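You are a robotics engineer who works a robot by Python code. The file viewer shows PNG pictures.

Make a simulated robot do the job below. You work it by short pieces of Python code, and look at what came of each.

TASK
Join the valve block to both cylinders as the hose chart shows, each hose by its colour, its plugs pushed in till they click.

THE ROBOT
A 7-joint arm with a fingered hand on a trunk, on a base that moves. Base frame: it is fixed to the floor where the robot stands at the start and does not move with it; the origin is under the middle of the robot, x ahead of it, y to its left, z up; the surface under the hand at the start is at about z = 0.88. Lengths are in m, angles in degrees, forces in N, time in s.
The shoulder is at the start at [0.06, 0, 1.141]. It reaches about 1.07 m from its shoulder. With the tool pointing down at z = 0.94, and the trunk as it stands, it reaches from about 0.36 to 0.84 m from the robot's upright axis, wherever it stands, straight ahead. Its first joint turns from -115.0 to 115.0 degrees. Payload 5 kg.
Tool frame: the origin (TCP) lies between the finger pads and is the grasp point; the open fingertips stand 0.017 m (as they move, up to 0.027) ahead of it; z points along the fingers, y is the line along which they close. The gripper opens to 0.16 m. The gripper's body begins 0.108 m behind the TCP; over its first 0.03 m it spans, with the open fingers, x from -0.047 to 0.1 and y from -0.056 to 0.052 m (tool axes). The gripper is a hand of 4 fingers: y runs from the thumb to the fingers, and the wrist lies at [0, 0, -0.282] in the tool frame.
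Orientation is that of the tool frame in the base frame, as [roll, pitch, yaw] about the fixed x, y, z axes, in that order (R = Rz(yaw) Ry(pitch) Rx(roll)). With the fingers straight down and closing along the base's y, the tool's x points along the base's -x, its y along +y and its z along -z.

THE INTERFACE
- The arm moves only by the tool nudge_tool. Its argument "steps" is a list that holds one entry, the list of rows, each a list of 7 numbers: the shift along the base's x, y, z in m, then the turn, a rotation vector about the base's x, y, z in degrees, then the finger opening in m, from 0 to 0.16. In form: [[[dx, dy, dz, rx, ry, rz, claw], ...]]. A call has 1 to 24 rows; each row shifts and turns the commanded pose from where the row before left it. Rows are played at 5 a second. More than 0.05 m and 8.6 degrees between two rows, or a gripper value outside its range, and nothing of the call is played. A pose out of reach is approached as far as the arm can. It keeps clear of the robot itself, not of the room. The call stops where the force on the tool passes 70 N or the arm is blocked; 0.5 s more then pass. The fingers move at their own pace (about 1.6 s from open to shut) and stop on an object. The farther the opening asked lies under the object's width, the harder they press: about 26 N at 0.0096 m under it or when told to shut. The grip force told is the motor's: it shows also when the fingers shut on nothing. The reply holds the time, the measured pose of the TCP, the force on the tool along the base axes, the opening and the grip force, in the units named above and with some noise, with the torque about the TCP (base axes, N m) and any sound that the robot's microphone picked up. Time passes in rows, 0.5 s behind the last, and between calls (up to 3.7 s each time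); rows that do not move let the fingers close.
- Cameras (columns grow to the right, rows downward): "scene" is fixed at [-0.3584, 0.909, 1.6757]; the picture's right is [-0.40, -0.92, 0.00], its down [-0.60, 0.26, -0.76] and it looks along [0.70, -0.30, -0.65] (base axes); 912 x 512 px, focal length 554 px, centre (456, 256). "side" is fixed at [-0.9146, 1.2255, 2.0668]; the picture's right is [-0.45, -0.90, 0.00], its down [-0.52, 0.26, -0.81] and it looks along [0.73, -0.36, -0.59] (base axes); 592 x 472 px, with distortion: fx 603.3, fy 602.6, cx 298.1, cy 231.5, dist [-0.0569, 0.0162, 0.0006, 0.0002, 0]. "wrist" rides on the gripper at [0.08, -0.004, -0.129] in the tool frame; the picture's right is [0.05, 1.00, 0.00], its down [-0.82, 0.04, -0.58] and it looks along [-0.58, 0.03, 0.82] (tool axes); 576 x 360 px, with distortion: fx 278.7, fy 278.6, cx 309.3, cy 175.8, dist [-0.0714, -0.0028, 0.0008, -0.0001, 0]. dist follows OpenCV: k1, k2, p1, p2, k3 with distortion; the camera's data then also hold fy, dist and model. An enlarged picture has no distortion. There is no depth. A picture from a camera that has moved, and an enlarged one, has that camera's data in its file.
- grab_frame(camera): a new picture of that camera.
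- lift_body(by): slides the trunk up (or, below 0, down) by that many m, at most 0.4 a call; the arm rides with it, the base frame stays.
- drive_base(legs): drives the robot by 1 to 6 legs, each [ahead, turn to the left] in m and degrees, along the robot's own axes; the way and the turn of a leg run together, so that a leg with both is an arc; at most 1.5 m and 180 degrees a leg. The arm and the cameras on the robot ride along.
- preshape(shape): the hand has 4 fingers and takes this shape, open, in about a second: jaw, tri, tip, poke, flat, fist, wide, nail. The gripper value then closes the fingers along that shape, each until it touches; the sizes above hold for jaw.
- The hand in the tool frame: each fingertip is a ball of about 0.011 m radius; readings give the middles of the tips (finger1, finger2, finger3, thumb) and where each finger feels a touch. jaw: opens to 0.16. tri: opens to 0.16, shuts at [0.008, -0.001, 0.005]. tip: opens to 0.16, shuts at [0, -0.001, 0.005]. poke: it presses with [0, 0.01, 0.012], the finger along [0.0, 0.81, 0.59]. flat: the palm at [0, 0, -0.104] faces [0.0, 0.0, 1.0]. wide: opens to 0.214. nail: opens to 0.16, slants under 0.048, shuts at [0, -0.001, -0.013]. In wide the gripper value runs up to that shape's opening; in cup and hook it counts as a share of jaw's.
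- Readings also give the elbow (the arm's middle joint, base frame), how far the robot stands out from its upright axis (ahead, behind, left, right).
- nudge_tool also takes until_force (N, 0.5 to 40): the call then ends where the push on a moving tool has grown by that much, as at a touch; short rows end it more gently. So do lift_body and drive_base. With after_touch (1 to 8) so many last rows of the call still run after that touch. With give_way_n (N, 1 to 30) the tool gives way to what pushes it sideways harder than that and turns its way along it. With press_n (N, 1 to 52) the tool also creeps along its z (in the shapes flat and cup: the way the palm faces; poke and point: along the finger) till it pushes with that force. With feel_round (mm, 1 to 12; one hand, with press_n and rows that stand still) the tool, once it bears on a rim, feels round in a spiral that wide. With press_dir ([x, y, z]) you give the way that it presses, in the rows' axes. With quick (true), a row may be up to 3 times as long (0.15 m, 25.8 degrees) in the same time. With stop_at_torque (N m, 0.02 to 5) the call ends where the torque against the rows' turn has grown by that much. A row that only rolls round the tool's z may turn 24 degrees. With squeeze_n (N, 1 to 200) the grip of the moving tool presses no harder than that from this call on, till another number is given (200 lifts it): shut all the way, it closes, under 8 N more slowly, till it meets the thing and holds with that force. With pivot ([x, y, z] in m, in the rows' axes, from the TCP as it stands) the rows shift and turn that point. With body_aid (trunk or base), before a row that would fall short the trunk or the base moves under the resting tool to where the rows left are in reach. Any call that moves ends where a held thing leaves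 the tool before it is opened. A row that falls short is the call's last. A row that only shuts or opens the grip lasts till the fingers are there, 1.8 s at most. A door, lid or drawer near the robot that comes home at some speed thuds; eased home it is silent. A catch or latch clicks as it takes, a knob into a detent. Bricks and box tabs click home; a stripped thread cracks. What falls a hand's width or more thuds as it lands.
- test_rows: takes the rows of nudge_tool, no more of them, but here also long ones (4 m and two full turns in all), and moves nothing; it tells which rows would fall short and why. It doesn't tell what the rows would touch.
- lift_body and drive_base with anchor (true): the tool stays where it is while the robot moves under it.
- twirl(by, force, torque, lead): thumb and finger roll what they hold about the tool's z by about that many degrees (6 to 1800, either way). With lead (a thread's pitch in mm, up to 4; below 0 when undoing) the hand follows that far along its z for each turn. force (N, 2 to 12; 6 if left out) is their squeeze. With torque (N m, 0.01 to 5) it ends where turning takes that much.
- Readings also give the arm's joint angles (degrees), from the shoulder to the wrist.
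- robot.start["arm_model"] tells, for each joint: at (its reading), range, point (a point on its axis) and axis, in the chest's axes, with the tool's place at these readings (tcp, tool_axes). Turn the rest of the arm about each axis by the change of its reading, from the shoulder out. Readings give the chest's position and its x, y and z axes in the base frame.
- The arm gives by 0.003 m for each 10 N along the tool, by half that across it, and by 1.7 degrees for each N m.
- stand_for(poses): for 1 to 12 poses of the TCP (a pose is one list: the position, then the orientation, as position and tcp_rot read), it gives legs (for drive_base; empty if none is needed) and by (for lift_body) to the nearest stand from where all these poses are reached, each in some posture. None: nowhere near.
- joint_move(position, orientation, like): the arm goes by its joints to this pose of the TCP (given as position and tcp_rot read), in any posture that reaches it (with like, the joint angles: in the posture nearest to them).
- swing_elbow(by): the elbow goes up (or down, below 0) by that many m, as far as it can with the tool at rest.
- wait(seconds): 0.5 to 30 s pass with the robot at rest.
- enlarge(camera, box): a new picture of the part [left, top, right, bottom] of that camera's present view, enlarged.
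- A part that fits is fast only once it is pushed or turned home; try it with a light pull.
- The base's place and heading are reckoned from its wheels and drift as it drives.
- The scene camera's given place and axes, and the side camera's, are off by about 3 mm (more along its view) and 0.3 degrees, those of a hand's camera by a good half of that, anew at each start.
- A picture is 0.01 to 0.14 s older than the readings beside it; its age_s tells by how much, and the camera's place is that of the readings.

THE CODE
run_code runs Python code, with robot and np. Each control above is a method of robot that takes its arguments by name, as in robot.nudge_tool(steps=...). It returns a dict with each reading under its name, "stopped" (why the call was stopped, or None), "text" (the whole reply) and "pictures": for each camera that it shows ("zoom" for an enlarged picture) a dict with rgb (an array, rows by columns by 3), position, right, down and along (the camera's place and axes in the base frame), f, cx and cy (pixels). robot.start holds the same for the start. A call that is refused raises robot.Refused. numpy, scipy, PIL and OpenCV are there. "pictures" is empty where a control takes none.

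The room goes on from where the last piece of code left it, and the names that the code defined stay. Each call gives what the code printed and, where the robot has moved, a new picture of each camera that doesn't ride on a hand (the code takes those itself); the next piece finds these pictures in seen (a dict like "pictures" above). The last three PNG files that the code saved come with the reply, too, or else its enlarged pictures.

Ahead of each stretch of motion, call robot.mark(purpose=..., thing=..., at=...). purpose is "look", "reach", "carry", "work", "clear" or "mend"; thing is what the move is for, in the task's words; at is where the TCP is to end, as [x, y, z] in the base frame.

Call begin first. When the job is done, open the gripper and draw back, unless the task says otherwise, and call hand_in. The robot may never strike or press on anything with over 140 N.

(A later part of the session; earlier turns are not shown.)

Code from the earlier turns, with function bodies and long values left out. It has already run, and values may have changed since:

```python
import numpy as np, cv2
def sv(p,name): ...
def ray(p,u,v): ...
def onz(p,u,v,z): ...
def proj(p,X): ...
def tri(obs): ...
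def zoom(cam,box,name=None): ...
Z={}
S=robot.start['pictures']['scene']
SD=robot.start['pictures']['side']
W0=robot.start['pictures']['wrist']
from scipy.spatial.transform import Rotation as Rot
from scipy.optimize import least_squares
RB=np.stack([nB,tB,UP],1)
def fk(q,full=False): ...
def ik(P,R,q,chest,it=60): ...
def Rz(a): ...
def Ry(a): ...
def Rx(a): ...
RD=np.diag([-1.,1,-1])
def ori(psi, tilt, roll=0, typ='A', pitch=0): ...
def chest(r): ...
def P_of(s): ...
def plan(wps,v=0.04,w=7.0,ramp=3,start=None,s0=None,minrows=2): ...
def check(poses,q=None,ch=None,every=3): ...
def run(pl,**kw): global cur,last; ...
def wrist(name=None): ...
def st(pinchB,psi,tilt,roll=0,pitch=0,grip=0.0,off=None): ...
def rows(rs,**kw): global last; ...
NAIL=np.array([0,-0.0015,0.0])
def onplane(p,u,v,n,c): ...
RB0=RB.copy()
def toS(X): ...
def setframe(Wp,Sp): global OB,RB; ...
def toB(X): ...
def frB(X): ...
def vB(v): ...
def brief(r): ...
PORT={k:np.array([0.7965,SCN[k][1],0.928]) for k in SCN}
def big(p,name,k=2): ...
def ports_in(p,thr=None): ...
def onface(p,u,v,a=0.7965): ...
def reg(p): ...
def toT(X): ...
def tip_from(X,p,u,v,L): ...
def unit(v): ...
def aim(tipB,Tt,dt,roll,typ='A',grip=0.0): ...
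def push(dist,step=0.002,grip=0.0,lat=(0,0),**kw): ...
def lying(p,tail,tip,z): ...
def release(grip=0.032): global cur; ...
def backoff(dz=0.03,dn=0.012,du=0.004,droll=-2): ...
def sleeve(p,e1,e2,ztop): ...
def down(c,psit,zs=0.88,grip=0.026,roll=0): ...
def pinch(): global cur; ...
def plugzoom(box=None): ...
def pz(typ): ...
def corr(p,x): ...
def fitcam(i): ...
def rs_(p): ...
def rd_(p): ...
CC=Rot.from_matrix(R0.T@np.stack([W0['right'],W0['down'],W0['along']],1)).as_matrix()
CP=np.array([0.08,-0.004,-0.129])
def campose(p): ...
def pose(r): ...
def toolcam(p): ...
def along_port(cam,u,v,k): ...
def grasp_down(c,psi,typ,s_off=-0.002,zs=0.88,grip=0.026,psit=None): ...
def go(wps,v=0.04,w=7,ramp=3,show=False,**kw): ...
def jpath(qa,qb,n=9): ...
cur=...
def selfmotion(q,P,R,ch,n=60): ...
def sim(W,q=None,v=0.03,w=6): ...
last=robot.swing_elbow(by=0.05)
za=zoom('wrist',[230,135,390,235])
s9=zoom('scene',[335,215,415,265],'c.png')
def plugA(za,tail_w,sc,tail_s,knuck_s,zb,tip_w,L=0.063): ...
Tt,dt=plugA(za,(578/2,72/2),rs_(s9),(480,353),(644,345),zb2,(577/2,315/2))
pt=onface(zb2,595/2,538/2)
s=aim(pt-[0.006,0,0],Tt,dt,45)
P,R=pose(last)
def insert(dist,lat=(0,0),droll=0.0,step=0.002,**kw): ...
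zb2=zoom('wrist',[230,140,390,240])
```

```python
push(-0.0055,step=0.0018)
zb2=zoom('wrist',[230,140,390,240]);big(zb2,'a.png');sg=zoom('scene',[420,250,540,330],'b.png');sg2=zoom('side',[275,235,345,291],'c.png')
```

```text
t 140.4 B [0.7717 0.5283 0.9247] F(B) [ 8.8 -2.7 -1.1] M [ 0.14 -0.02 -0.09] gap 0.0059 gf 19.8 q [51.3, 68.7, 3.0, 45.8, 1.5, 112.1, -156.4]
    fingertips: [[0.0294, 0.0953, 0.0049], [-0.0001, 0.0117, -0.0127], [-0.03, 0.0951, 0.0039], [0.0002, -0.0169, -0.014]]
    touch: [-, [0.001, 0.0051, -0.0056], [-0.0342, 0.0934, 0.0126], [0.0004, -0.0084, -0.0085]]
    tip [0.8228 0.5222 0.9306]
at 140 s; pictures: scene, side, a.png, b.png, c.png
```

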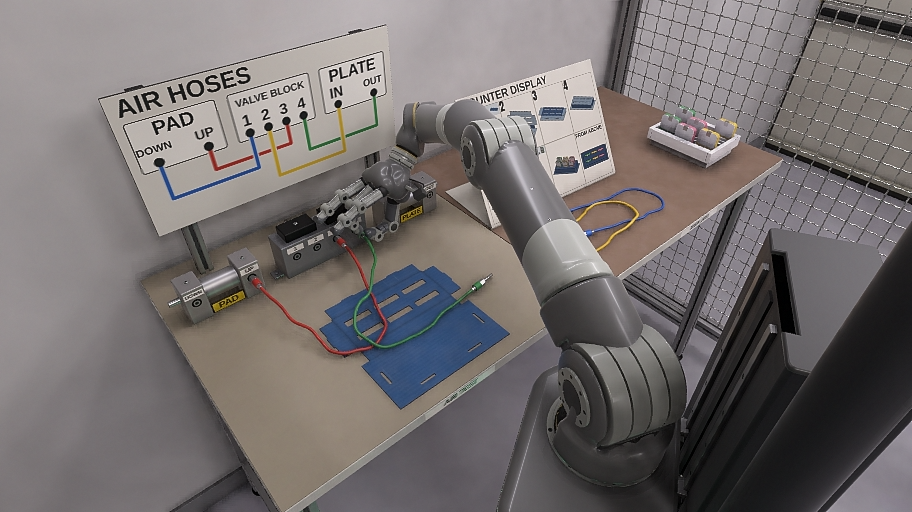

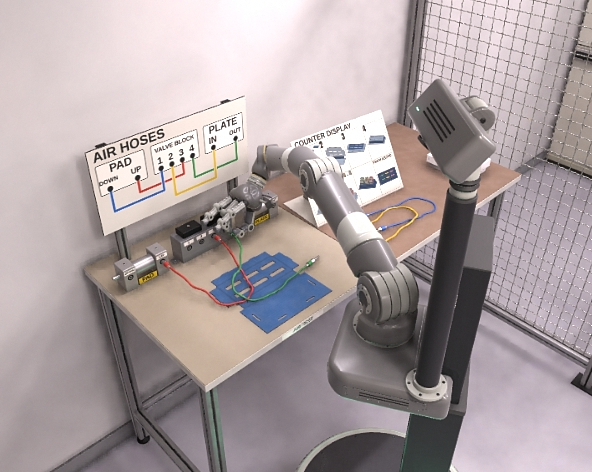

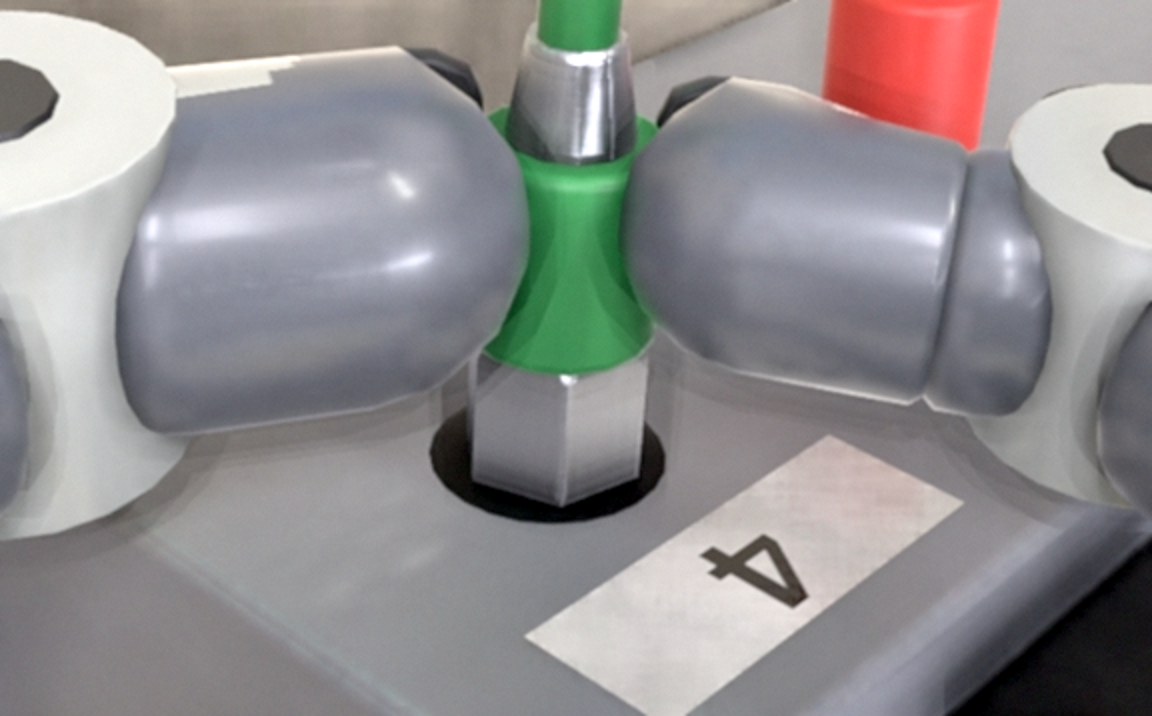

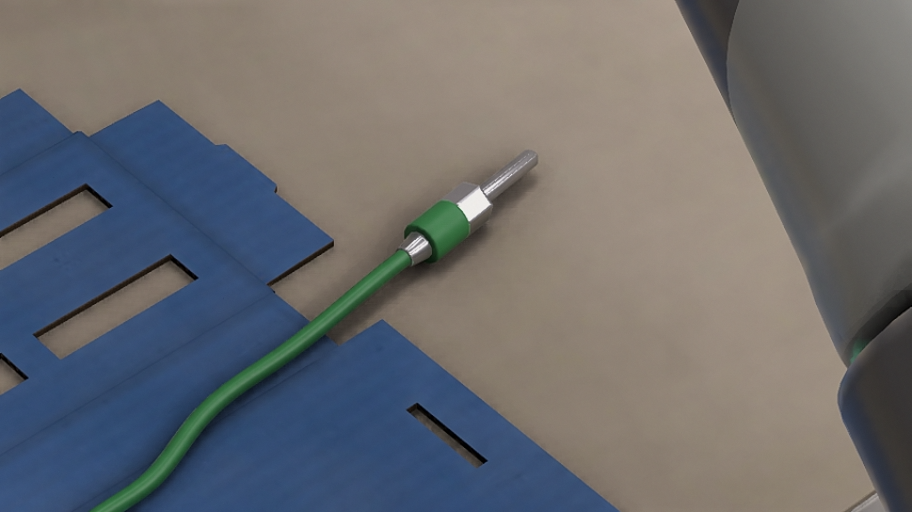

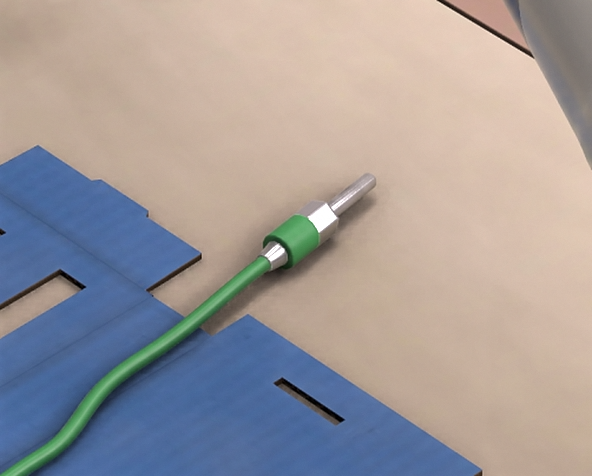

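```python
cg,pg=lying(rs_(sg),(408,255),(530,158),0.8875)
robot.mark(purpose='clear',thing='green hose plug in valve port 4',at=frB(backoff()[:3]).tolist())
release()
robot.mark(purpose='reach',thing='green hose, second plug',at=frB([cg[0],cg[1],0.879]).tolist())
go([backoff(dn=0.016,du=0.008),[0.70,0.51,0.995,-8,0,30,0,0.03],[0.60,0.465,1.005,-75,0,5,0,0.026],[0.55,0.425,0.99,-170,0,0,0,0.026],st([cg[0],cg[1],0.917],pg-180,0,grip=0.026,off=NAIL)],v=0.04,w=8.4,ramp=2,show=True)
w=wrist('a.png');zg=zoom('wrist',[230,85,390,185],'b.png')
```

```text
sleeve [0.5222 0.4074 0.8875] psi -82.1 len 0.0615
t 142.9 B [0.7719 0.527  0.9246] F(B) [-0.3  0.2  0.3] M [ 0.01 -0.   -0.03] gap 0.0327 gf 0.2 q [51.4, 68.8, 3.0, 45.8, 1.6, 112.0, -156.3]
    mean force: [-0.33, -0.21, 0.33]
    fingertips: [[0.0296, 0.125, -0.015], [-0.0005, 0.0258, -0.0111], [-0.0299, 0.1226, -0.0116], [0.0008, -0.0301, -0.0136]]
    touch: [-, -, -, [-0.0148, -0.0417, -0.1014]]
    mean F(B) [-0.38 -0.1   0.33]
0 [0.767 0.513 0.938] [  52.   68.    3.   46.   -0.  114. -158.]  elb [0.45 0.44 1.25] wr [0.8  0.31 1.13]
4 [0.683 0.509 0.997] [  43.   32.   -8.   93.   15.   73. -134.]  elb [0.33 0.52 1.44] wr [0.65 0.39 1.25]
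8 [0.631 0.488 1.003] [ 28.  22. -21. 107.   9.  57. -94.]  elb [0.28 0.57 1.48] wr [0.59 0.45 1.28]
12 [0.599 0.464 1.005] [ 18.  20. -32. 110.   2.  58. -57.]  elb [0.27 0.6  1.49] wr [0.57 0.46 1.29]
16 [0.577 0.448 1.003] [ 12.  21. -40. 111.   2.  60. -27.]  elb [0.27 0.61 1.49] wr [0.57 0.45 1.28]
20 [0.561 0.434 0.997] [  7.  24. -48. 112.   5.  62.  -1.]  elb [0.28 0.62 1.48] wr [0.56 0.43 1.28]
24 [0.548 0.424 0.988] [  3.  27. -56. 114.  11.  63.  25.]  elb [0.29 0.64 1.47] wr [0.55 0.42 1.27]
28 [0.536 0.416 0.969] [ -1.  33. -64. 116.  20.  63.  49.]  elb [0.31 0.67 1.46] wr [0.54 0.42 1.25]
32 [0.526 0.41  0.939] [ -3.  41. -69. 119.  30.  65.  72.]  elb [0.34 0.69 1.42] wr [0.53 0.41 1.22]
35 [0.521 0.407 0.917] [ -4.  47. -71. 120.  37.  67.  86.]  elb [0.36 0.71 1.39] wr [0.52 0.41 1.2 ]
rows 36
t 151.1 B [0.5195 0.4103 0.9161] F(B) [ 0.6  0.8 -0.9] M [-0.02  0.01  0.01] gap 0.0272 gf 0.1 q [4.5, 33.6, -56.3, 120.9, 25.5, 53.2, 102.7]
    fingertips: [[0.0296, 0.125, -0.015], [0.0, 0.0241, -0.0118], [-0.0301, 0.1248, -0.0148], [0.0002, -0.0255, -0.0139]]
at 151 s; pictures: scene, side, a.png, b.png
```

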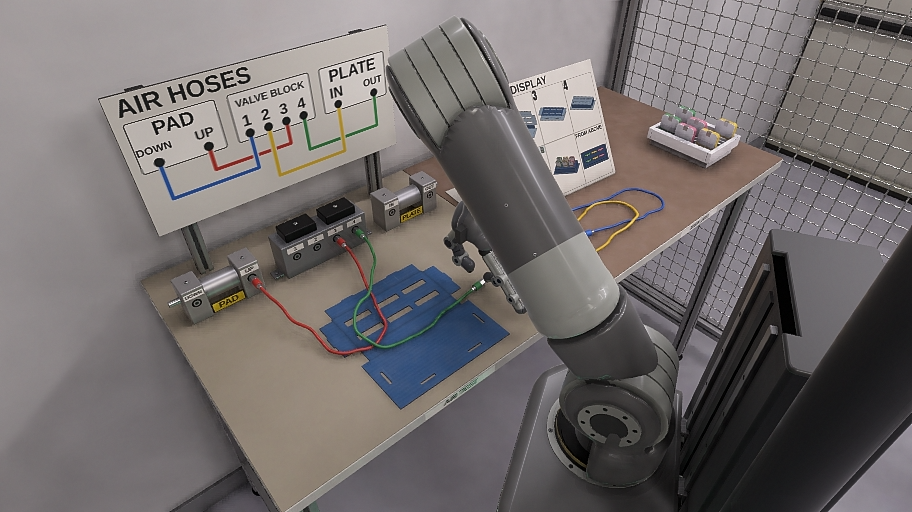

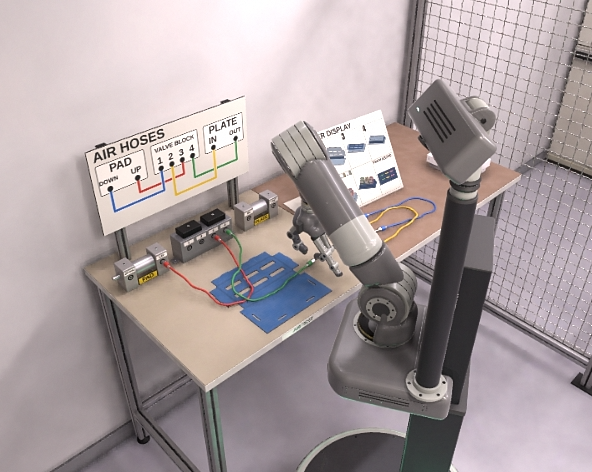

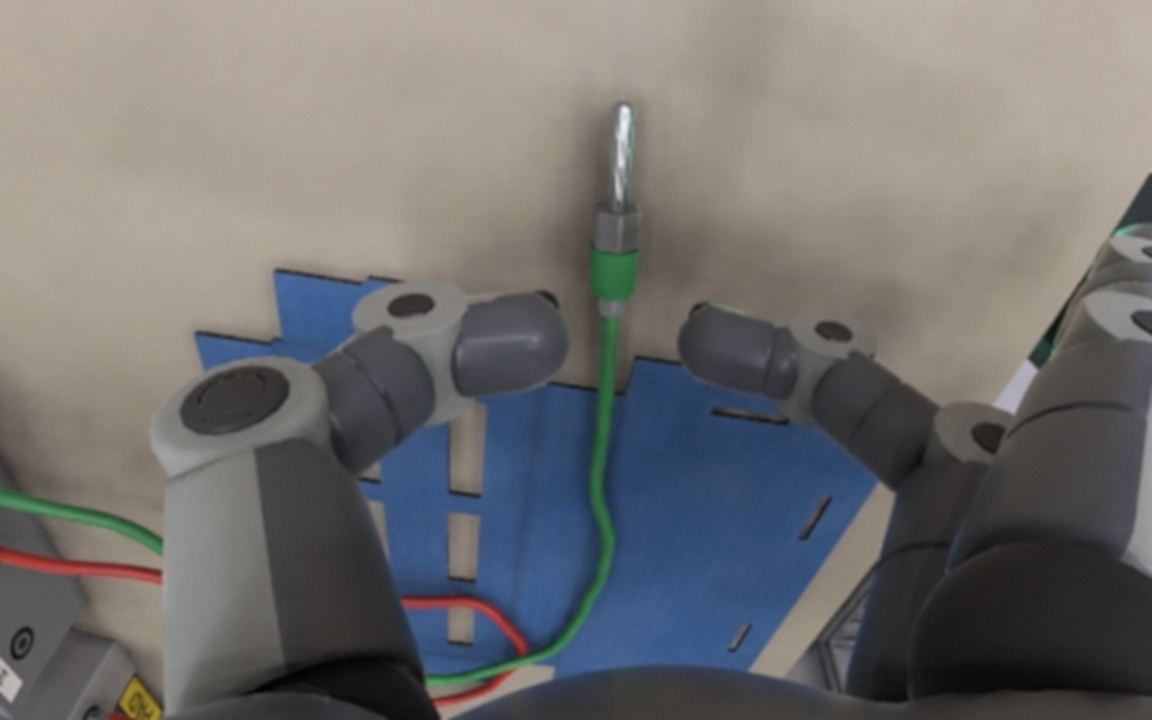

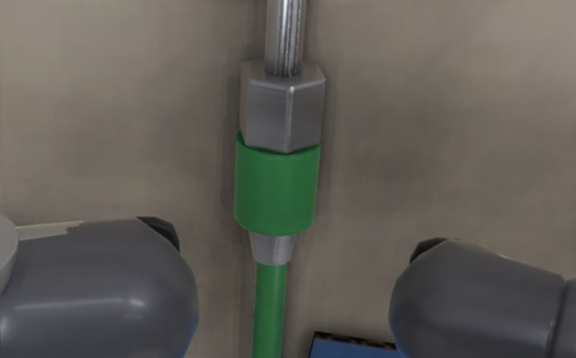

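```python
c=sleeve(zg,(281,154),(274,236),0.895)
c_,psi=lying(w,(610/2,311/2),(624/2,111/2),0.8875)
def grasp_down(c,psi,typ,s_off=-0.002,zs=0.88,grip=0.026,roll=1.2):
    d=np.array([np.cos(np.radians(psi)),np.sin(np.radians(psi)),0]);tgt=np.array([c[0],c[1],zs+0.0005])+s_off*d
    psit=psi-(180 if typ=='B' else 0);psit=psit+360*round((cur[3]-psit)/360)
    s=st(tgt,psit,0,roll,grip=grip,off=NAIL);go([s],v=0.015,ramp=2)
    err=frB(s[:3])-pose(last)[0];err[2]=0;print('   residual',vB(err))
    if np.linalg.norm(err)<0.0015: err*=0
    rows([list(err)+[0,0,0,grip]]+[[0,0,0,0,0,0,grip]]*4,press_n=3)
grasp_down(c,psi,'B',s_off=-0.002)
zz=zoom('wrist',[230,120,390,220],'a.png')
```

```text
sleeve len 0.015669154584205116 [0.521  0.4092 0.895 ]
sleeve [0.5215 0.4091 0.8875] psi -83.3 len 0.0627
rows 4
t 152.4 B [0.517  0.4082 0.8816] F(B) [0.8 0.6 0.2] M [0.01 0.02 0.  ] gap 0.0272 gf 0.2 q [8.1, 38.1, -52.2, 120.6, 30.6, 51.0, 101.0]
    fingertips: [[0.0296, 0.125, -0.015], [0.0, 0.0241, -0.0118], [-0.0301, 0.1248, -0.0148], [0.0002, -0.0255, -0.0139]]
   residual [0.0023 0.0028 0.    ]
t 153.7 B [0.52   0.4132 0.8775] F(B) [0.2 0.7 3.8] M [ 0.02 -0.07  0.04] gap 0.0273 gf 0.0 q [7.8, 38.8, -52.0, 120.0, 30.6, 51.4, 101.6]
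    mean force: [0.02, 0.52, 1.91]
    fingertips: [[0.0296, 0.125, -0.015], [0.0, 0.0241, -0.0118], [-0.0301, 0.1248, -0.0148], [0.0002, -0.0255, -0.0139]]
    touch: [-, -, -, [0.0004, -0.0251, -0.0018]]
    mean F(B) [0.18 0.49 1.91]
at 154 s; pictures: scene, side, a.png
```

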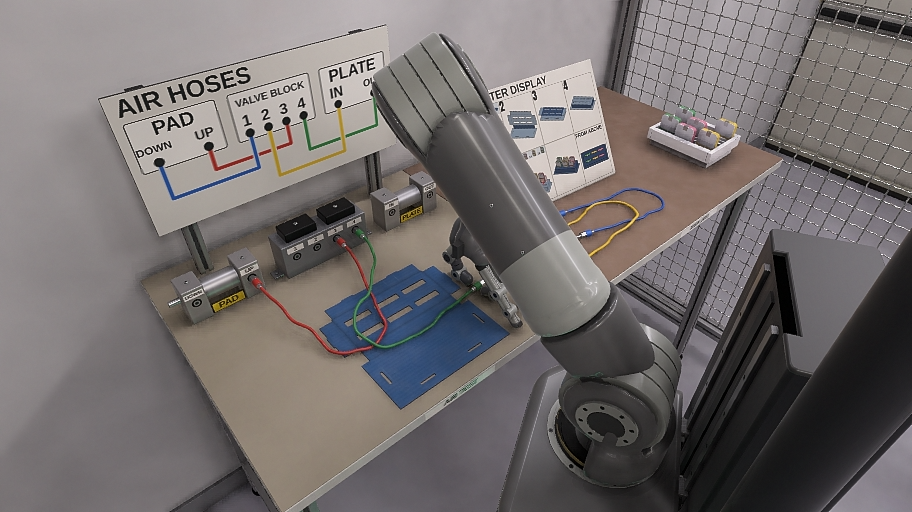

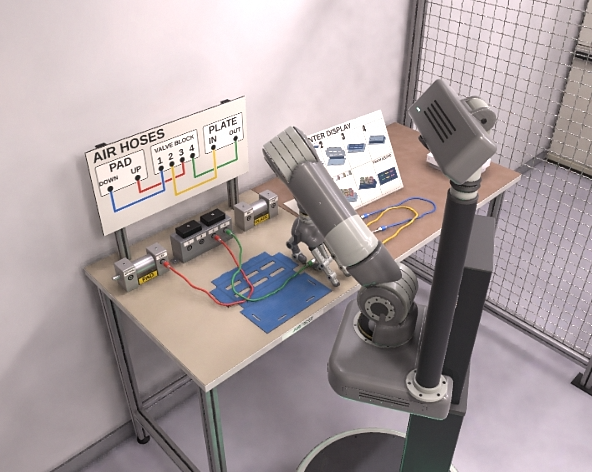

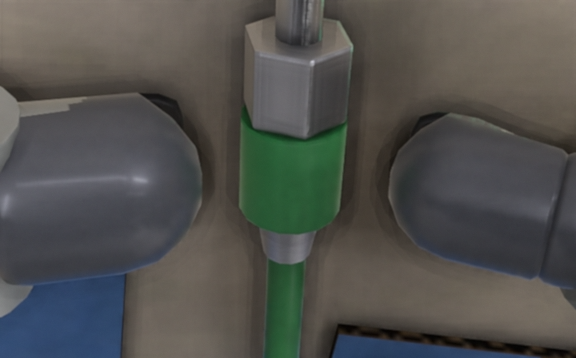

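```python
d=Z['disp'];e1=np.array([0.6459,0.2465,0.88]);e2=np.array([0.6081,-0.166,0.88]);u=unit(e1-e2)
for uv in [(162,119),(201,254)]:
    X=toS(onplane(d,*uv,RB0@u,u@e1));print('display edge',X,np.linalg.norm(X-e1),np.degrees(np.arctan2(X[0]-e1[0],X[2]-0.88)))
for uv in [(226,226),(262,207),(305,190),(212,214)]:print('post foot',toS(onz(Z['pl'],*uv,0.88)))
for uv in [(272,224),(345,192),(241,196)]:print('left post foot',toS(onz(Z['pad'],*uv,0.88)))
for aa in(0.90,0.91,0.92):print('chart corners',[toS(onplane(S,*uv,RB0[:,0],aa)) for uv in[(160,237),(99,98),(395,145),(386,25)]])
TtB=np.array([0.0505,-0.001,-0.010])
s=aim(PORT['OUT']+[-0.030,0.07,0.008],TtB,[1,0,0],18,'B');s2=aim(PORT['OUT']+[-0.006,0,0],TtB,[1,0,0],18,'B');print(s,s2)
pl=plan([[0.53,0.41,0.93,-258,0,2,0,0],[0.62,0.41,0.95,-215,0,10,0,0],s,s2]);check(pl[2]);
```

```text
display edge [0.7983 0.2325 1.1405] 0.30217381891672934 30.333146318367866
display edge [0.7202 0.2397 1.0049] 0.14549390895144648 30.75333112844666
post foot [0.9478 0.3896 0.88  ]
post foot [0.9497 0.3713 0.88  ]
post foot [0.9486 0.3514 0.88  ]
post foot [0.9584 0.3892 0.88  ]
left post foot [0.9282 0.8262 0.88  ]
left post foot [0.9281 0.8016 0.88  ]
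left post foot [0.9486 0.8289 0.88  ]
chart corners [array([0.9   , 0.8736, 1.025 ]), array([0.9   , 0.8723, 1.3009]), array([0.9   , 0.3339, 1.0232]), array([0.9   , 0.3323, 1.2974])]
chart corners [array([0.91  , 0.8726, 1.0183]), array([0.91  , 0.8712, 1.2971]), array([0.91  , 0.3274, 1.0166]), array([0.91  , 0.3257, 1.2935])]
chart corners [array([0.92  , 0.8715, 1.0117]), array([0.92  , 0.8702, 1.2933]), array([0.92  , 0.3209, 1.0099]), array([0.92  , 0.3192, 1.2897])]
[   0.716     0.3808    0.9275 -180.        0.       18.       -0.
    0.    ] [   0.74      0.3108    0.9195 -180.        0.       18.       -0.
    0.    ]
0 [0.522 0.412 0.891] [  7.  38. -53. 119.  28.  53. 102.]  elb [0.35 0.65 1.43] wr [0.53 0.41 1.17]
3 [0.551 0.41  0.941] [  7.  35. -53. 112.  15.  62.  95.]  elb [0.33 0.65 1.44] wr [0.57 0.42 1.22]
6 [0.593 0.41  0.949] [  9.  38. -48. 103.   7.  66.  82.]  elb [0.35 0.65 1.43] wr [0.62 0.44 1.23]
9 [0.639 0.409 0.948] [ 11.  41. -44.  95.   1.  66.  71.]  elb [0.37 0.65 1.41] wr [0.66 0.46 1.22]
12 [0.687 0.397 0.936] [ 13.  45. -40.  90.  -3.  60.  59.]  elb [0.39 0.64 1.39] wr [0.7  0.48 1.21]
15 [0.737 0.324 0.921] [ 23.  53. -36.  76.  -3.  61.  50.]  elb [0.43 0.6  1.35] wr [0.74 0.41 1.19]
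16 [0.74  0.311 0.919] [ 25.  54. -36.  75.  -3.  62.  49.]  elb [0.43 0.59 1.34] wr [0.74 0.4  1.19]
at 154 s; pictures: none, as the robot has not moved
```

```python
sd=zoom('scene',[440,150,540,240]);sv(sd,'a.png')
# hand as spheres in the tool frame (pinching at 20 N)
def seg(a,b,r,n=8): return [np.r_[np.array(a)+(np.array(b)-np.array(a))*t,r] for t in np.linspace(0,1,n)]
def disc(c,r,hw): return [np.r_[c[0]+sx*(hw-0.003),c[1]+(r-0.003)*np.cos(t),c[2]+(r-0.003)*np.sin(t),0.003] for sx in(-1,1) for t in np.linspace(0,2*np.pi,10,endpoint=False)]
HAND={}
for nm,x in(('f1',0.03),('f3',-0.03)):
    HAND[nm]=np.array(seg([x,0.095,0.004],[x,0.092,-0.021],0.0095)+seg([x,0.092,-0.021],[x,0.073,-0.061],0.01)+seg([x,0.073,-0.061],[x,0.04,-0.104],0.011)+disc([x,0.092,-0.021],0.011,0.013)+disc([x,0.073,-0.061],0.0125,0.0135))
HAND['f2']=np.array(seg([0,0.0135,-0.012],[0,0.0385,-0.0195],0.0095)+seg([0,0.0385,-0.0195],[0,0.062,-0.054],0.01)+seg([0,0.062,-0.054],[0,0.04,-0.104],0.011)+disc([0,0.0385,-0.0195],0.011,0.013))
HAND['th']=np.array(seg([0,-0.017,-0.014],[0,-0.039,-0.0215],0.0115)+seg([0,-0.039,-0.0215],[0,-0.061,-0.0575],0.012)+seg([0,-0.061,-0.0575],[0,-0.036,-0.104],0.0145)+disc([0,-0.039,-0.0215],0.012,0.0146)+disc([0,-0.061,-0.0575],0.013,0.018))
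HAND['palm']=np.array([[0,-0.027,-0.132,0.029],[0.018,0.022,-0.132,0.029],[-0.018,0.022,-0.132,0.029],[0.015,-0.008,-0.135,0.03],[-0.015,-0.008,-0.135,0.03],[0,0,-0.19,0.035],[0,0,-0.24,0.042],[0,0,-0.29,0.06]])
HAND['cam']=np.array([[0.086,-0.004,-0.136,0.016],[0.06,-0.004,-0.14,0.008]])
def boxd(p,c,h,Rb=np.eye(3)):
    q=np.abs((p-c)@Rb)-h;return np.linalg.norm(np.maximum(q,0),axis=1)+np.minimum(q.max(1),0)
def bx(a0,a1,b0,b1,z0,z1): return (np.array([a0+a1,b0+b1,z0+z1])/2,np.array([a1-a0,b1-b0,z1-z0])/2,np.eye(3))
sl_=unit(np.array([0.7983,0.2325,1.1405])-e1);nn=np.cross(u,sl_)
OBS={'panel':(e1+sl_*0.151-u*0.207+nn*0.002,np.array([0.002,0.207,0.151]),np.stack([nn,u,sl_],1)),
'OUT':bx(0.797,0.857,0.293,0.337,0.88,0.96),'IN':bx(0.797,0.857,0.402,0.446,0.88,0.96),'barrel':bx(0.803,0.85,0.337,0.402,0.88,0.953),
'VB':bx(0.797,0.86,0.494,0.692,0.88,0.96),'c1':bx(0.81,0.85,0.604,0.672,0.96,0.979),'c2':bx(0.81,0.85,0.51,0.578,0.96,0.979),
'UP':bx(0.797,0.857,0.741,0.785,0.88,0.96),'DOWN':bx(0.797,0.857,0.851,0.895,0.88,0.96),'barrel2':bx(0.803,0.85,0.785,0.851,0.88,0.953),'chart':bx(0.918,0.93,0.32,0.872,1.01,1.295),'table':bx(0.35,1.01,-0.57,0.92,0.8,0.88)}
PLUGGED=['3','UP','4']
def clear(P,R,top=4):
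    Pb=toB(P);Rb=RB.T@R;out=[]
    for hn,H in HAND.items():
        X=Pb+H[:,:3]@Rb.T
        for on,(c,h,Ro) in OBS.items(): out.append(((boxd(X,c,h,Ro)-H[:,3]).min(),hn,on))
        for k in PLUGGED:
            dd=X-PORT[k];rad=np.hypot(dd[:,1],dd[:,2]);d1=np.hypot(np.maximum(-0.028-dd[:,0],0),np.maximum(rad-0.0075,0));d2=np.hypot(np.maximum(-0.07-dd[:,0],0),np.maximum(rad-0.0035,0))
            out.append(((np.minimum(d1,d2)-H[:,3]).min(),hn,'plug'+k))
    out.sort();return [(round(float(a)*1000,1),b,c) for a,b,c in out[:top]]
def posemis(k,depth,Tt,dt,roll,typ,yaw=0,pit=0):
    s=aim(PORT[k]+[depth,0,0],Tt,dt,roll,typ);P,R=P_of(s);T=P+R@Tt;M=RB@Rz(yaw)@Ry(-pit)@RB.T;return T+M@(P-T),M@R
print(nn)
for sh in(0.0505,0.046):
  for roll in(0,10,20,30,40,46):
    print(sh,roll,[ (y,p_,clear(*posemis('OUT',-0.003,np.array([sh,-0.001,-0.011]),[1,0,-0.035],roll,'B',y,p_),1)[0][0]) for y,p_ in((0,0),(8,0),(-8,0),(0,-8),(0,8),(6,-6))], clear(*posemis('OUT',0.030,np.array([sh,-0.001,-0.011]),[1,0,-0.035],roll,'B'),2))
```

```text
[ 0.8586 -0.0787 -0.5065]
0.0505 0 [(0, 0, -6.7), (8, 0, -4.8), (-8, 0, -5.5), (0, -8, -5.0), (0, 8, -6.6), (6, -6, -3.7)] [(8.3, 'th', 'OUT'), (11.4, 'f2', 'OUT')]
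0.0505 10 [(0, 0, -5.5), (8, 0, -4.6), (-8, 0, -6.9), (0, -8, -3.6), (0, 8, -5.9), (6, -6, -4.4)] [(7.9, 'th', 'barrel'), (8.4, 'th', 'IN')]
0.0505 20 [(0, 0, -6.6), (8, 0, -3.4), (-8, 0, -8.6), (0, -8, -4.8), (0, 8, -6.4), (6, -6, -2.0)] [(3.3, 'th', 'IN'), (7.4, 'th', 'barrel')]
0.0505 30 [(0, 0, -9.3), (8, 0, -4.7), (-8, 0, -10.5), (0, -8, -7.0), (0, 8, -9.7), (6, -6, -4.8)] [(1.4, 'th', 'IN'), (7.0, 'th', 'barrel')]
0.0505 40 [(0, 0, -9.2), (8, 0, -6.7), (-8, 0, -4.3), (0, -8, -7.2), (0, 8, -9.4), (6, -6, -4.4)] [(1.2, 'th', 'IN'), (7.0, 'th', 'barrel')]
0.0505 46 [(0, 0, -10.4), (8, 0, -6.7), (-8, 0, 2.8), (0, -8, -8.6), (0, 8, -11.1), (6, -6, -5.1)] [(1.3, 'th', 'IN'), (7.0, 'th', 'OUT')]
0.046 0 [(0, 0, -3.9), (8, 0, -1.6), (-8, 0, -2.8), (0, -8, -4.3), (0, 8, -4.5), (6, -6, 0.4)] [(4.8, 'th', 'OUT'), (6.9, 'f2', 'OUT')]
0.046 10 [(0, 0, -2.2), (8, 0, -4.0), (-8, 0, -4.6), (0, -8, -0.7), (0, 8, -2.8), (6, -6, -3.9)] [(3.6, 'th', 'barrel'), (4.8, 'th', 'OUT')]
0.046 20 [(0, 0, -3.4), (8, 0, 0.2), (-8, 0, -7.0), (0, -8, -2.3), (0, 8, -3.6), (6, -6, 2.1)] [(1.9, 'th', 'IN'), (2.9, 'th', 'barrel')]
0.046 30 [(0, 0, -5.4), (8, 0, -0.9), (-8, 0, -7.8), (0, -8, -4.6), (0, 8, -6.1), (6, -6, -1.7)] [(-1.6, 'th', 'IN'), (2.5, 'th', 'barrel')]
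0.046 40 [(0, 0, -6.3), (8, 0, -3.9), (-8, 0, -5.6), (0, -8, -3.5), (0, 8, -7.3), (6, -6, -4.3)] [(-2.4, 'th', 'IN'), (2.5, 'th', 'barrel')]
0.046 46 [(0, 0, -7.2), (8, 0, -2.7), (-8, 0, 0.7), (0, -8, -4.4), (0, 8, -8.1), (6, -6, -1.0)] [(-1.6, 'th', 'IN'), (2.5, 'th', 'barrel')]
at 154 s; pictures: a.png
```

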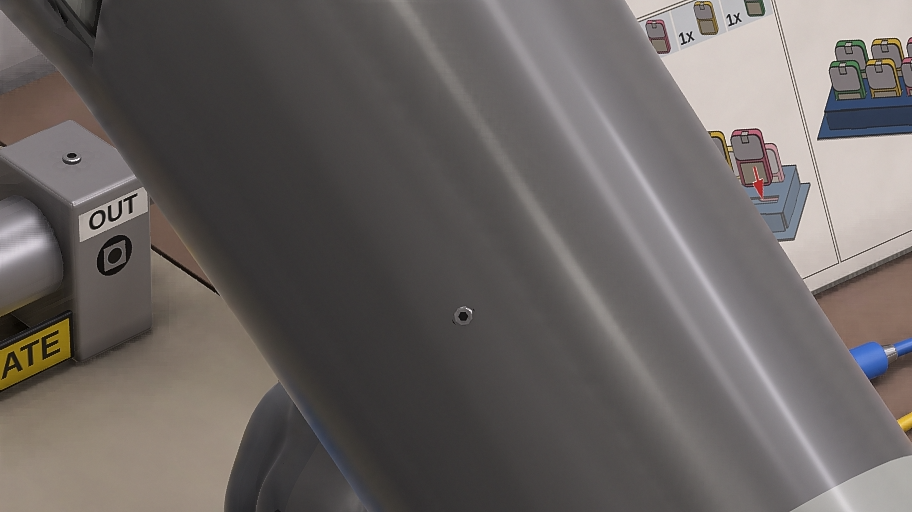

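```python
Rr=RB@Rot.from_euler('ZYX',[-0.27,-12.65,5.93],degrees=True).as_matrix()@RD;Pr=frB([0.6391,0.5446,1.1983])
def mkcam(P,R):
    q=dict(W0);M=R@CC;q['position']=P+R@CP;q['right'],q['down'],q['along']=M[:,0],M[:,1],M[:,2];return q
ob={'OUT':(283,220),'IN':(424,219),'4':(550,219),'2':(666,221),'1':(721,222)}
f=lambda x:np.r_[np.ravel([proj(mkcam(Pr+x[3:],Rot.from_rotvec(x[:3]).as_matrix()@Rr),frB(PORT[k]))-(np.array(v)-0.5)/2 for k,v in ob.items()]),x[:3]/0.005,x[3:]/0.002]
x=least_squares(f,np.zeros(6)).x;print(x,f(x)[:10].round(1));cw=mkcam(Pr+x[3:],Rot.from_rotvec(x[:3]).as_matrix()@Rr)
X,e=tri([(cw,14,229),(rs_(Z['disp']),162,119)]);print('top corner',toB(X),e)
X,e=tri([(cw,111.5,113.5),(rs_(Z['disp']),142,301)]);print('base rear corner',toB(X),e)
print('bottom corner',toB(onz(rs_(Z['disp']),236,370,0.883)))
for t in np.linspace(0,1,6):print(proj(cw,frB(e1+sl_*0.302*t))*2)
```

```text
[-0.0022 -0.0039  0.0022  0.0017 -0.0003  0.0005] [ 0.1  0.5 -0.   0.3  0.1  0.3 -0.4 -0.2 -0.2 -0.4]
top corner [0.8011 0.2307 1.1396] [0.0005659448802978763, 0.000565944880298121]
base rear corner [0.8388 0.2311 0.8766] [0.0014178217511146313, 0.0014178217511146957]
bottom corner [0.6478 0.2451 0.883 ]
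[137.5318  -1.3747]
[113.029   73.3322]
[ 88.8563 156.9207]
[ 65.666  249.3007]
[ 44.4386 349.911 ]
[ 26.6627 457.3922]
at 154 s; pictures: none, as the robot has not moved
```

```python
e1=np.array([0.6465,0.2455,0.88]);sl_=unit(np.array([0.8005,0.231,1.14])-e1);nn=unit(np.cross(u,sl_));u2=np.cross(sl_,nn)
OBS['panel']=(e1+sl_*0.151-u2*0.207+nn*0.0015,np.array([0.0015,0.207,0.151]),np.stack([nn,u2,sl_],1))
def cl_panel(P,R):
    c,h,Ro=OBS['panel'];Pb=toB(P);Rb=RB.T@R;H=np.vstack([HAND['f3'],HAND['palm']]);return (boxd(Pb+H[:,:3]@Rb.T,c,h,Ro)-H[:,3]).min()
DS=(-0.005,-0.002,0.002,0.006,0.010,0.015);MS=(1,1,1,0.75,0.45,0.15)
out=[]
for sh in(0.0505,0.047):
  best=[]
  for roll in range(0,52,5):
    for y in range(-12,13,3):
      for p_ in range(-12,13,3):
        if np.hypot(y,p_)>12.1:continue
        c_=[cl_panel(*posemis('OUT',d_,np.array([sh,-0.001,-0.011]),[1,0,-0.035],roll,'B',y*m,p_*m)) for d_,m in zip(DS,MS)]
        best.append((round(min(c_)*1000,1),roll,y,p_,np.round(np.array(c_)*1000,1).tolist()))
  best.sort(reverse=True);print(sh);[print('  ',b) for b in best[:8]]
```

```text
0.0505
   (np.float64(2.5), 50, -12, 0, [17.4, 16.1, 14.8, 8.9, 3.6, 2.5])
   (np.float64(2.0), 50, -9, -6, [10.4, 9.3, 8.4, 5.0, 2.0, 2.7])
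   (np.float64(1.9), 50, -9, -3, [11.3, 10.1, 9.0, 5.1, 1.9, 2.6])
   (np.float64(1.8), 50, -9, 0, [12.0, 10.8, 9.5, 5.2, 1.8, 2.5])
   (np.float64(1.7), 50, -9, 6, [13.0, 11.7, 10.3, 5.5, 1.7, 2.3])
   (np.float64(1.7), 50, -9, 3, [12.6, 11.3, 10.0, 5.3, 1.7, 2.4])
   (np.float64(1.1), 50, -6, -9, [4.6, 3.8, 3.6, 2.1, 1.1, 2.9])
   (np.float64(0.8), 50, -6, -6, [5.4, 4.4, 3.8, 2.0, 0.8, 2.8])
0.047
   (np.float64(3.9), 50, -12, 0, [15.3, 14.2, 13.3, 8.1, 3.9, 4.9])
   (np.float64(3.1), 50, -9, -6, [8.5, 7.8, 7.4, 4.8, 3.1, 5.3])
   (np.float64(2.8), 50, -9, -3, [9.3, 8.4, 7.8, 4.9, 2.8, 5.1])
   (np.float64(2.6), 50, -9, 0, [10.0, 9.1, 8.3, 4.9, 2.6, 5.0])
   (np.float64(2.5), 50, -6, -9, [3.2, 3.1, 3.4, 2.5, 2.8, 5.6])
   (np.float64(2.4), 50, -9, 3, [10.6, 9.6, 8.7, 5.0, 2.4, 4.9])
   (np.float64(2.3), 50, -9, 6, [11.0, 9.9, 9.0, 5.1, 2.3, 4.8])
   (np.float64(2.2), 50, -6, -6, [3.8, 3.3, 3.5, 2.2, 2.4, 5.4])
at 154 s; pictures: none, as the robot has not moved
```

```python
def state(P,R,typ,grip=0.0):
    ps,pt,ro=Rot.from_matrix(RB.T@R@RD).as_euler('ZYX',degrees=True)
    if typ=='B' and ps>0: ps-=360
    return np.r_[toB(P),ps,0,ro,-pt,grip]
def pathclear(pl,top=2):
    w_=sorted([(clear(p,R,1)[0],i) for i,(p,R) in enumerate(pl[2])]);print('closest',w_[:top])
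TtB=np.array([0.0505,-0.001,-0.011])
P,R=posemis('OUT',-0.022,TtB,[1,0,-0.035],50,'B',-10,0);P=P+RB@np.array([0,0.014,0.002]);sO=state(P,R,'B');print(sO,clear(P,R))
pinch()
robot.mark(purpose='carry',thing='green hose plug to PLATE OUT',at=frB(sO[:3]).tolist())
rows([[0,0,0.008,0,0,0,0]]*2,squeeze_n=20)
assert 0.004<last['finger_gap']<0.012
W=[[0.55,0.405,0.945,-250,0,8,0,0],[0.64,0.375,0.95,-212,0,33,0,0],sO]
pl=plan(W,v=0.03,w=7);print([clear(p,R,1)[0] for p,R in pl[2]]);check(pl[2]);
```

```text
[   0.7231    0.3301    0.9255 -191.5358    0.       50.0173    1.2883
    0.    ] [(17.2, 'th', 'table'), (20.7, 'f1', 'panel'), (28.1, 'palm', 'IN'), (31.9, 'cam', 'IN')]
t 155.0 B [0.5205 0.4126 0.8771] F(B) [0.3 0.1 1.6] M [ 0.03 -0.03 -0.02] gap 0.0115 gf 4.6 q [7.8, 38.7, -52.0, 120.2, 30.7, 51.2, 101.4]
    mean force: [0.92, 0.2, 2.83]
    fingertips: [[0.0304, 0.1193, -0.01], [-0.0001, 0.0144, -0.0125], [-0.0299, 0.1193, -0.0097], [0.0, -0.02, -0.0156]]
    touch: [-, [0.0001, 0.0048, -0.0107], -, [0.0, -0.015, -0.0085]]
    mean F(B) [ 0.94 -0.09  2.83]
t 155.9 B [0.5186 0.4124 0.8926] F(B) [-0.6  0.3  0. ] M [-0.04  0.02  0.03] gap 0.008 gf 20.4 q [6.3, 37.2, -53.9, 120.0, 28.2, 53.0, 102.5]
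    fingertips: [[0.0301, 0.0984, 0.0031], [-0.0003, 0.0119, -0.0121], [-0.0299, 0.0987, 0.0031], [0.0, -0.0192, -0.0149]]
    touch: [-, [-0.0003, 0.0052, -0.0108], -, [-0.0008, -0.0085, -0.0126]]
[(11.2, 'f1', 'table'), (31.6, 'f1', 'table'), (59.3, 'f1', 'table'), (65.3, 'th', 'table'), (65.5, 'th', 'table'), (65.2, 'th', 'table'), (63.3, 'th', 'table'), (60.8, 'th', 'table'), (58.1, 'th', 'table'), (55.0, 'th', 'table'), (49.9, 'th', 'table'), (40.9, 'th', 'table'), (20.6, 'f1', 'panel'), (17.4, 'f1', 'panel'), (17.2, 'th', 'table')]
0 [0.523 0.412 0.901] [  6.  37. -54. 119.  26.  55. 102.]  elb [0.34 0.65 1.43] wr [0.53 0.41 1.18]
3 [0.558 0.403 0.946] [  7.  40. -54. 106.   9.  69.  96.]  elb [0.35 0.66 1.42] wr [0.6  0.42 1.22]
6 [0.596 0.391 0.949] [  7.  47. -51.  94.  -4.  76.  88.]  elb [0.39 0.67 1.39] wr [0.67 0.46 1.21]
9 [0.639 0.376 0.95 ] [  5.  54. -50.  85. -14.  77.  82.]  elb [0.41 0.69 1.35] wr [0.72 0.5  1.19]
12 [0.7   0.344 0.934] [  5.  64. -51.  76. -21.  72.  79.]  elb [0.44 0.7  1.29] wr [0.76 0.54 1.13]
14 [0.723 0.33  0.926] [  5.  68. -51.  73. -23.  69.  80.]  elb [0.45 0.71 1.26] wr [0.77 0.54 1.11]
at 156 s; pictures: scene, side
```

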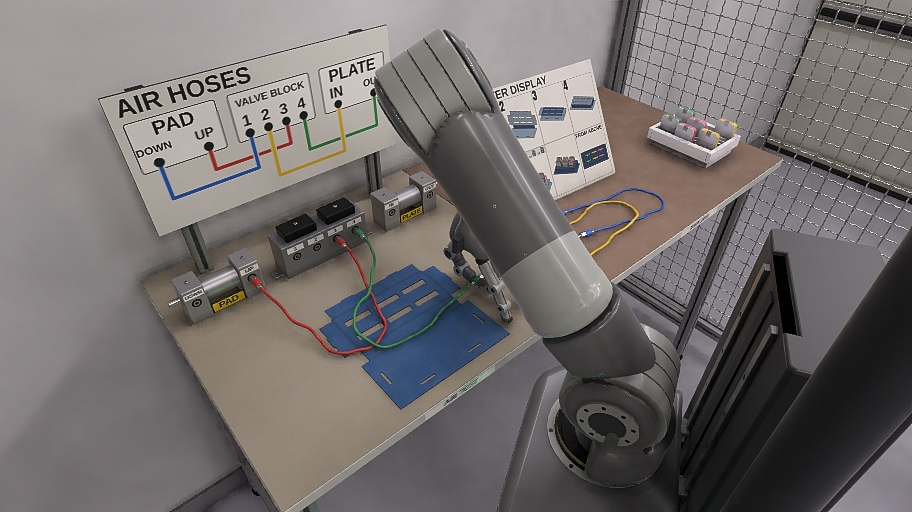

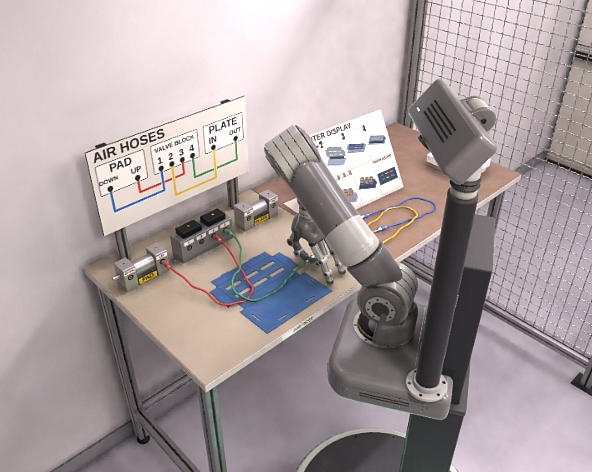

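```python
go(W,v=0.03,w=7)
def spot(cam,X,half,name=None):
    base=rs_(S) if cam=='scene' else rd_(SD);c=proj(base,X);asp=512/912 if cam=='scene' else 472/592
    p=zoom(cam,[c[0]-half,c[1]-half*asp,c[0]+half,c[1]+half*asp],name);return rs_(p) if cam=='scene' else rd_(p)
P,R=pose(last)
p1=zoom('wrist',[192,55,432,205]);big(p1,'a.png');sc=spot('scene',P+R@[0.025,0,-0.01],50,'b.png');sd=spot('side',P+R@[0.025,0,-0.01],32,'c.png')
```

```text
rows 15
t 159.5 B [0.7235 0.3292 0.9255] F(B) [0.1 0.1 0.3] M [-0.01 -0.02  0.01] gap 0.0078 gf 20.1 q [5.2, 68.1, -51.8, 73.4, -21.8, 69.3, 79.0]
    fingertips: [[0.0298, 0.0949, 0.0051], [-0.0003, 0.0119, -0.0121], [-0.0301, 0.0956, 0.0044], [0.0, -0.0192, -0.0149]]
    touch: [-, [0.0009, 0.0054, -0.0101], -, [0.0001, -0.0101, -0.0124]]
at 160 s; pictures: scene, side, a.png, b.png, c.png
```

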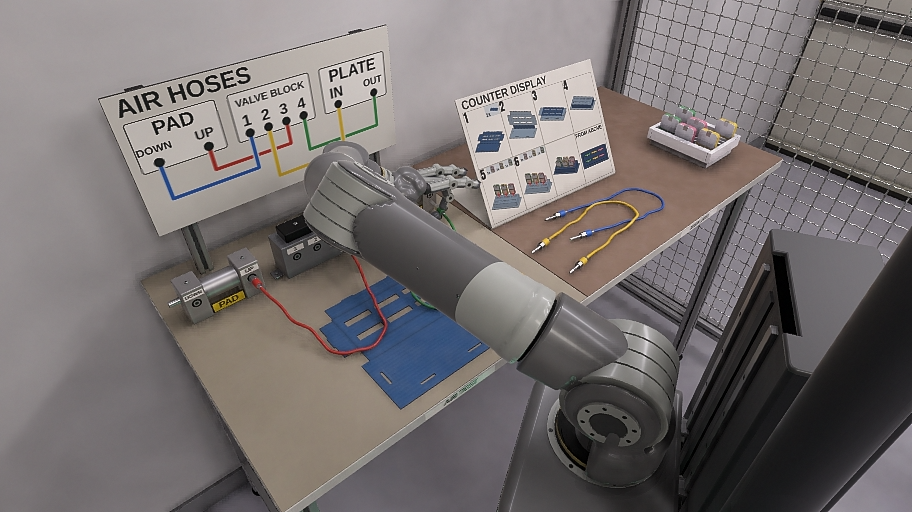

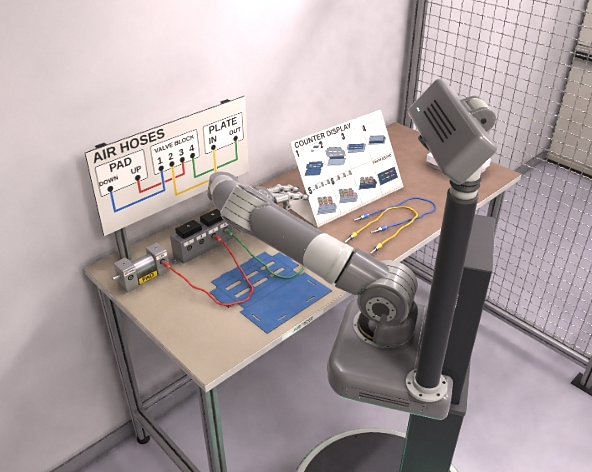

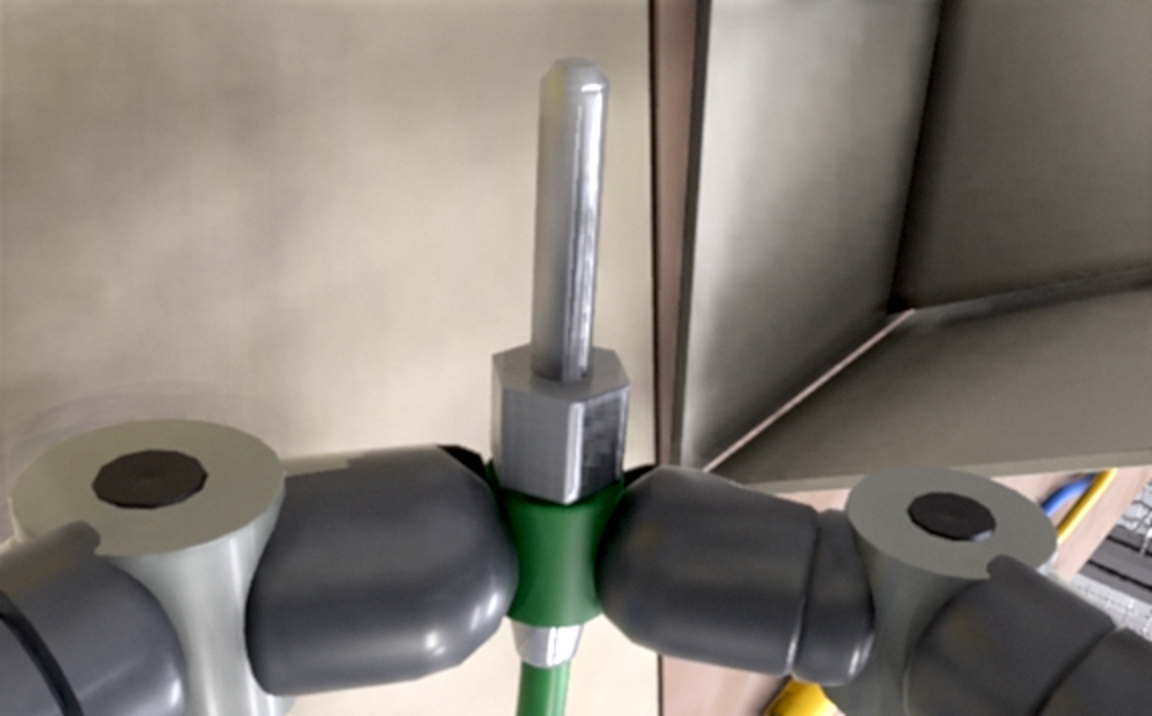

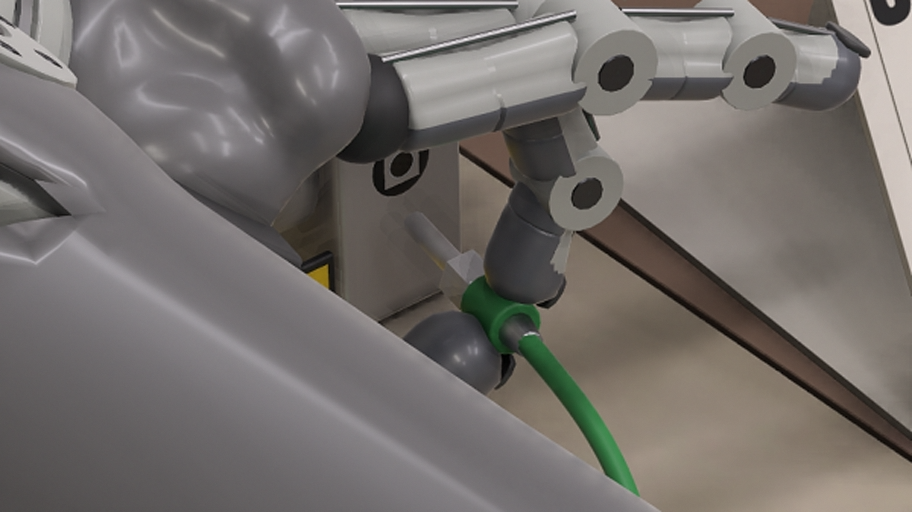

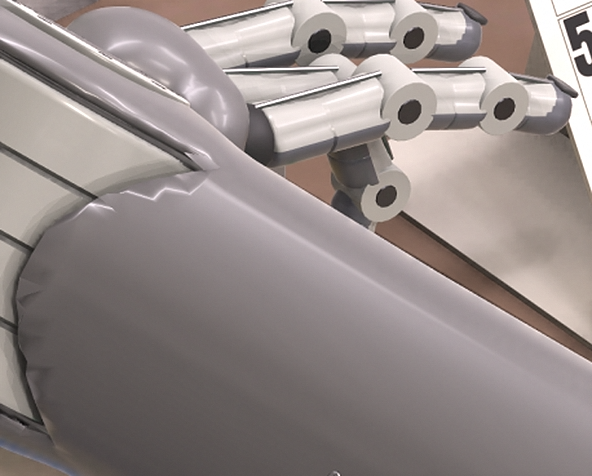

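```python
sc2=spot('scene',P+R@[0.025,0,-0.01],24);big(sc2,'a.png',1)
T,e=tri([(p1,574/2,85/2),(sc,417,222)]);X,e2_=tri([(p1,545/2,645/2),(sc,527,340)]);print(toT(T),toT(X),e,e2_,np.linalg.norm(T-X))
K=onplane(toolcam(p1),951/2,516/2,[1,0,0],0.0131);K=P+R@(K*[-1,1,1]);o,d=ray(sc,586,193);print('hand offset',vB(o+d*((K-o)@d)-K))
print('port px',proj(sc,frB(PORT['OUT'])),proj(sc2,T),proj(sc2,X))
w=wrist('b.png')
```

```text
[ 0.0492 -0.0019 -0.0089] [-0.0132 -0.0014 -0.0105] [0.0005556699090918507, 0.0005556699090916938] [0.00020312415314327053, 0.00020312415314351933] 0.06240153947177698
hand offset [0.0006 0.0001 0.0006]
port px [400.1344 163.4693] [389.5104 200.6497] [581.5029 409.8593]
at 160 s; pictures: a.png, b.png
```

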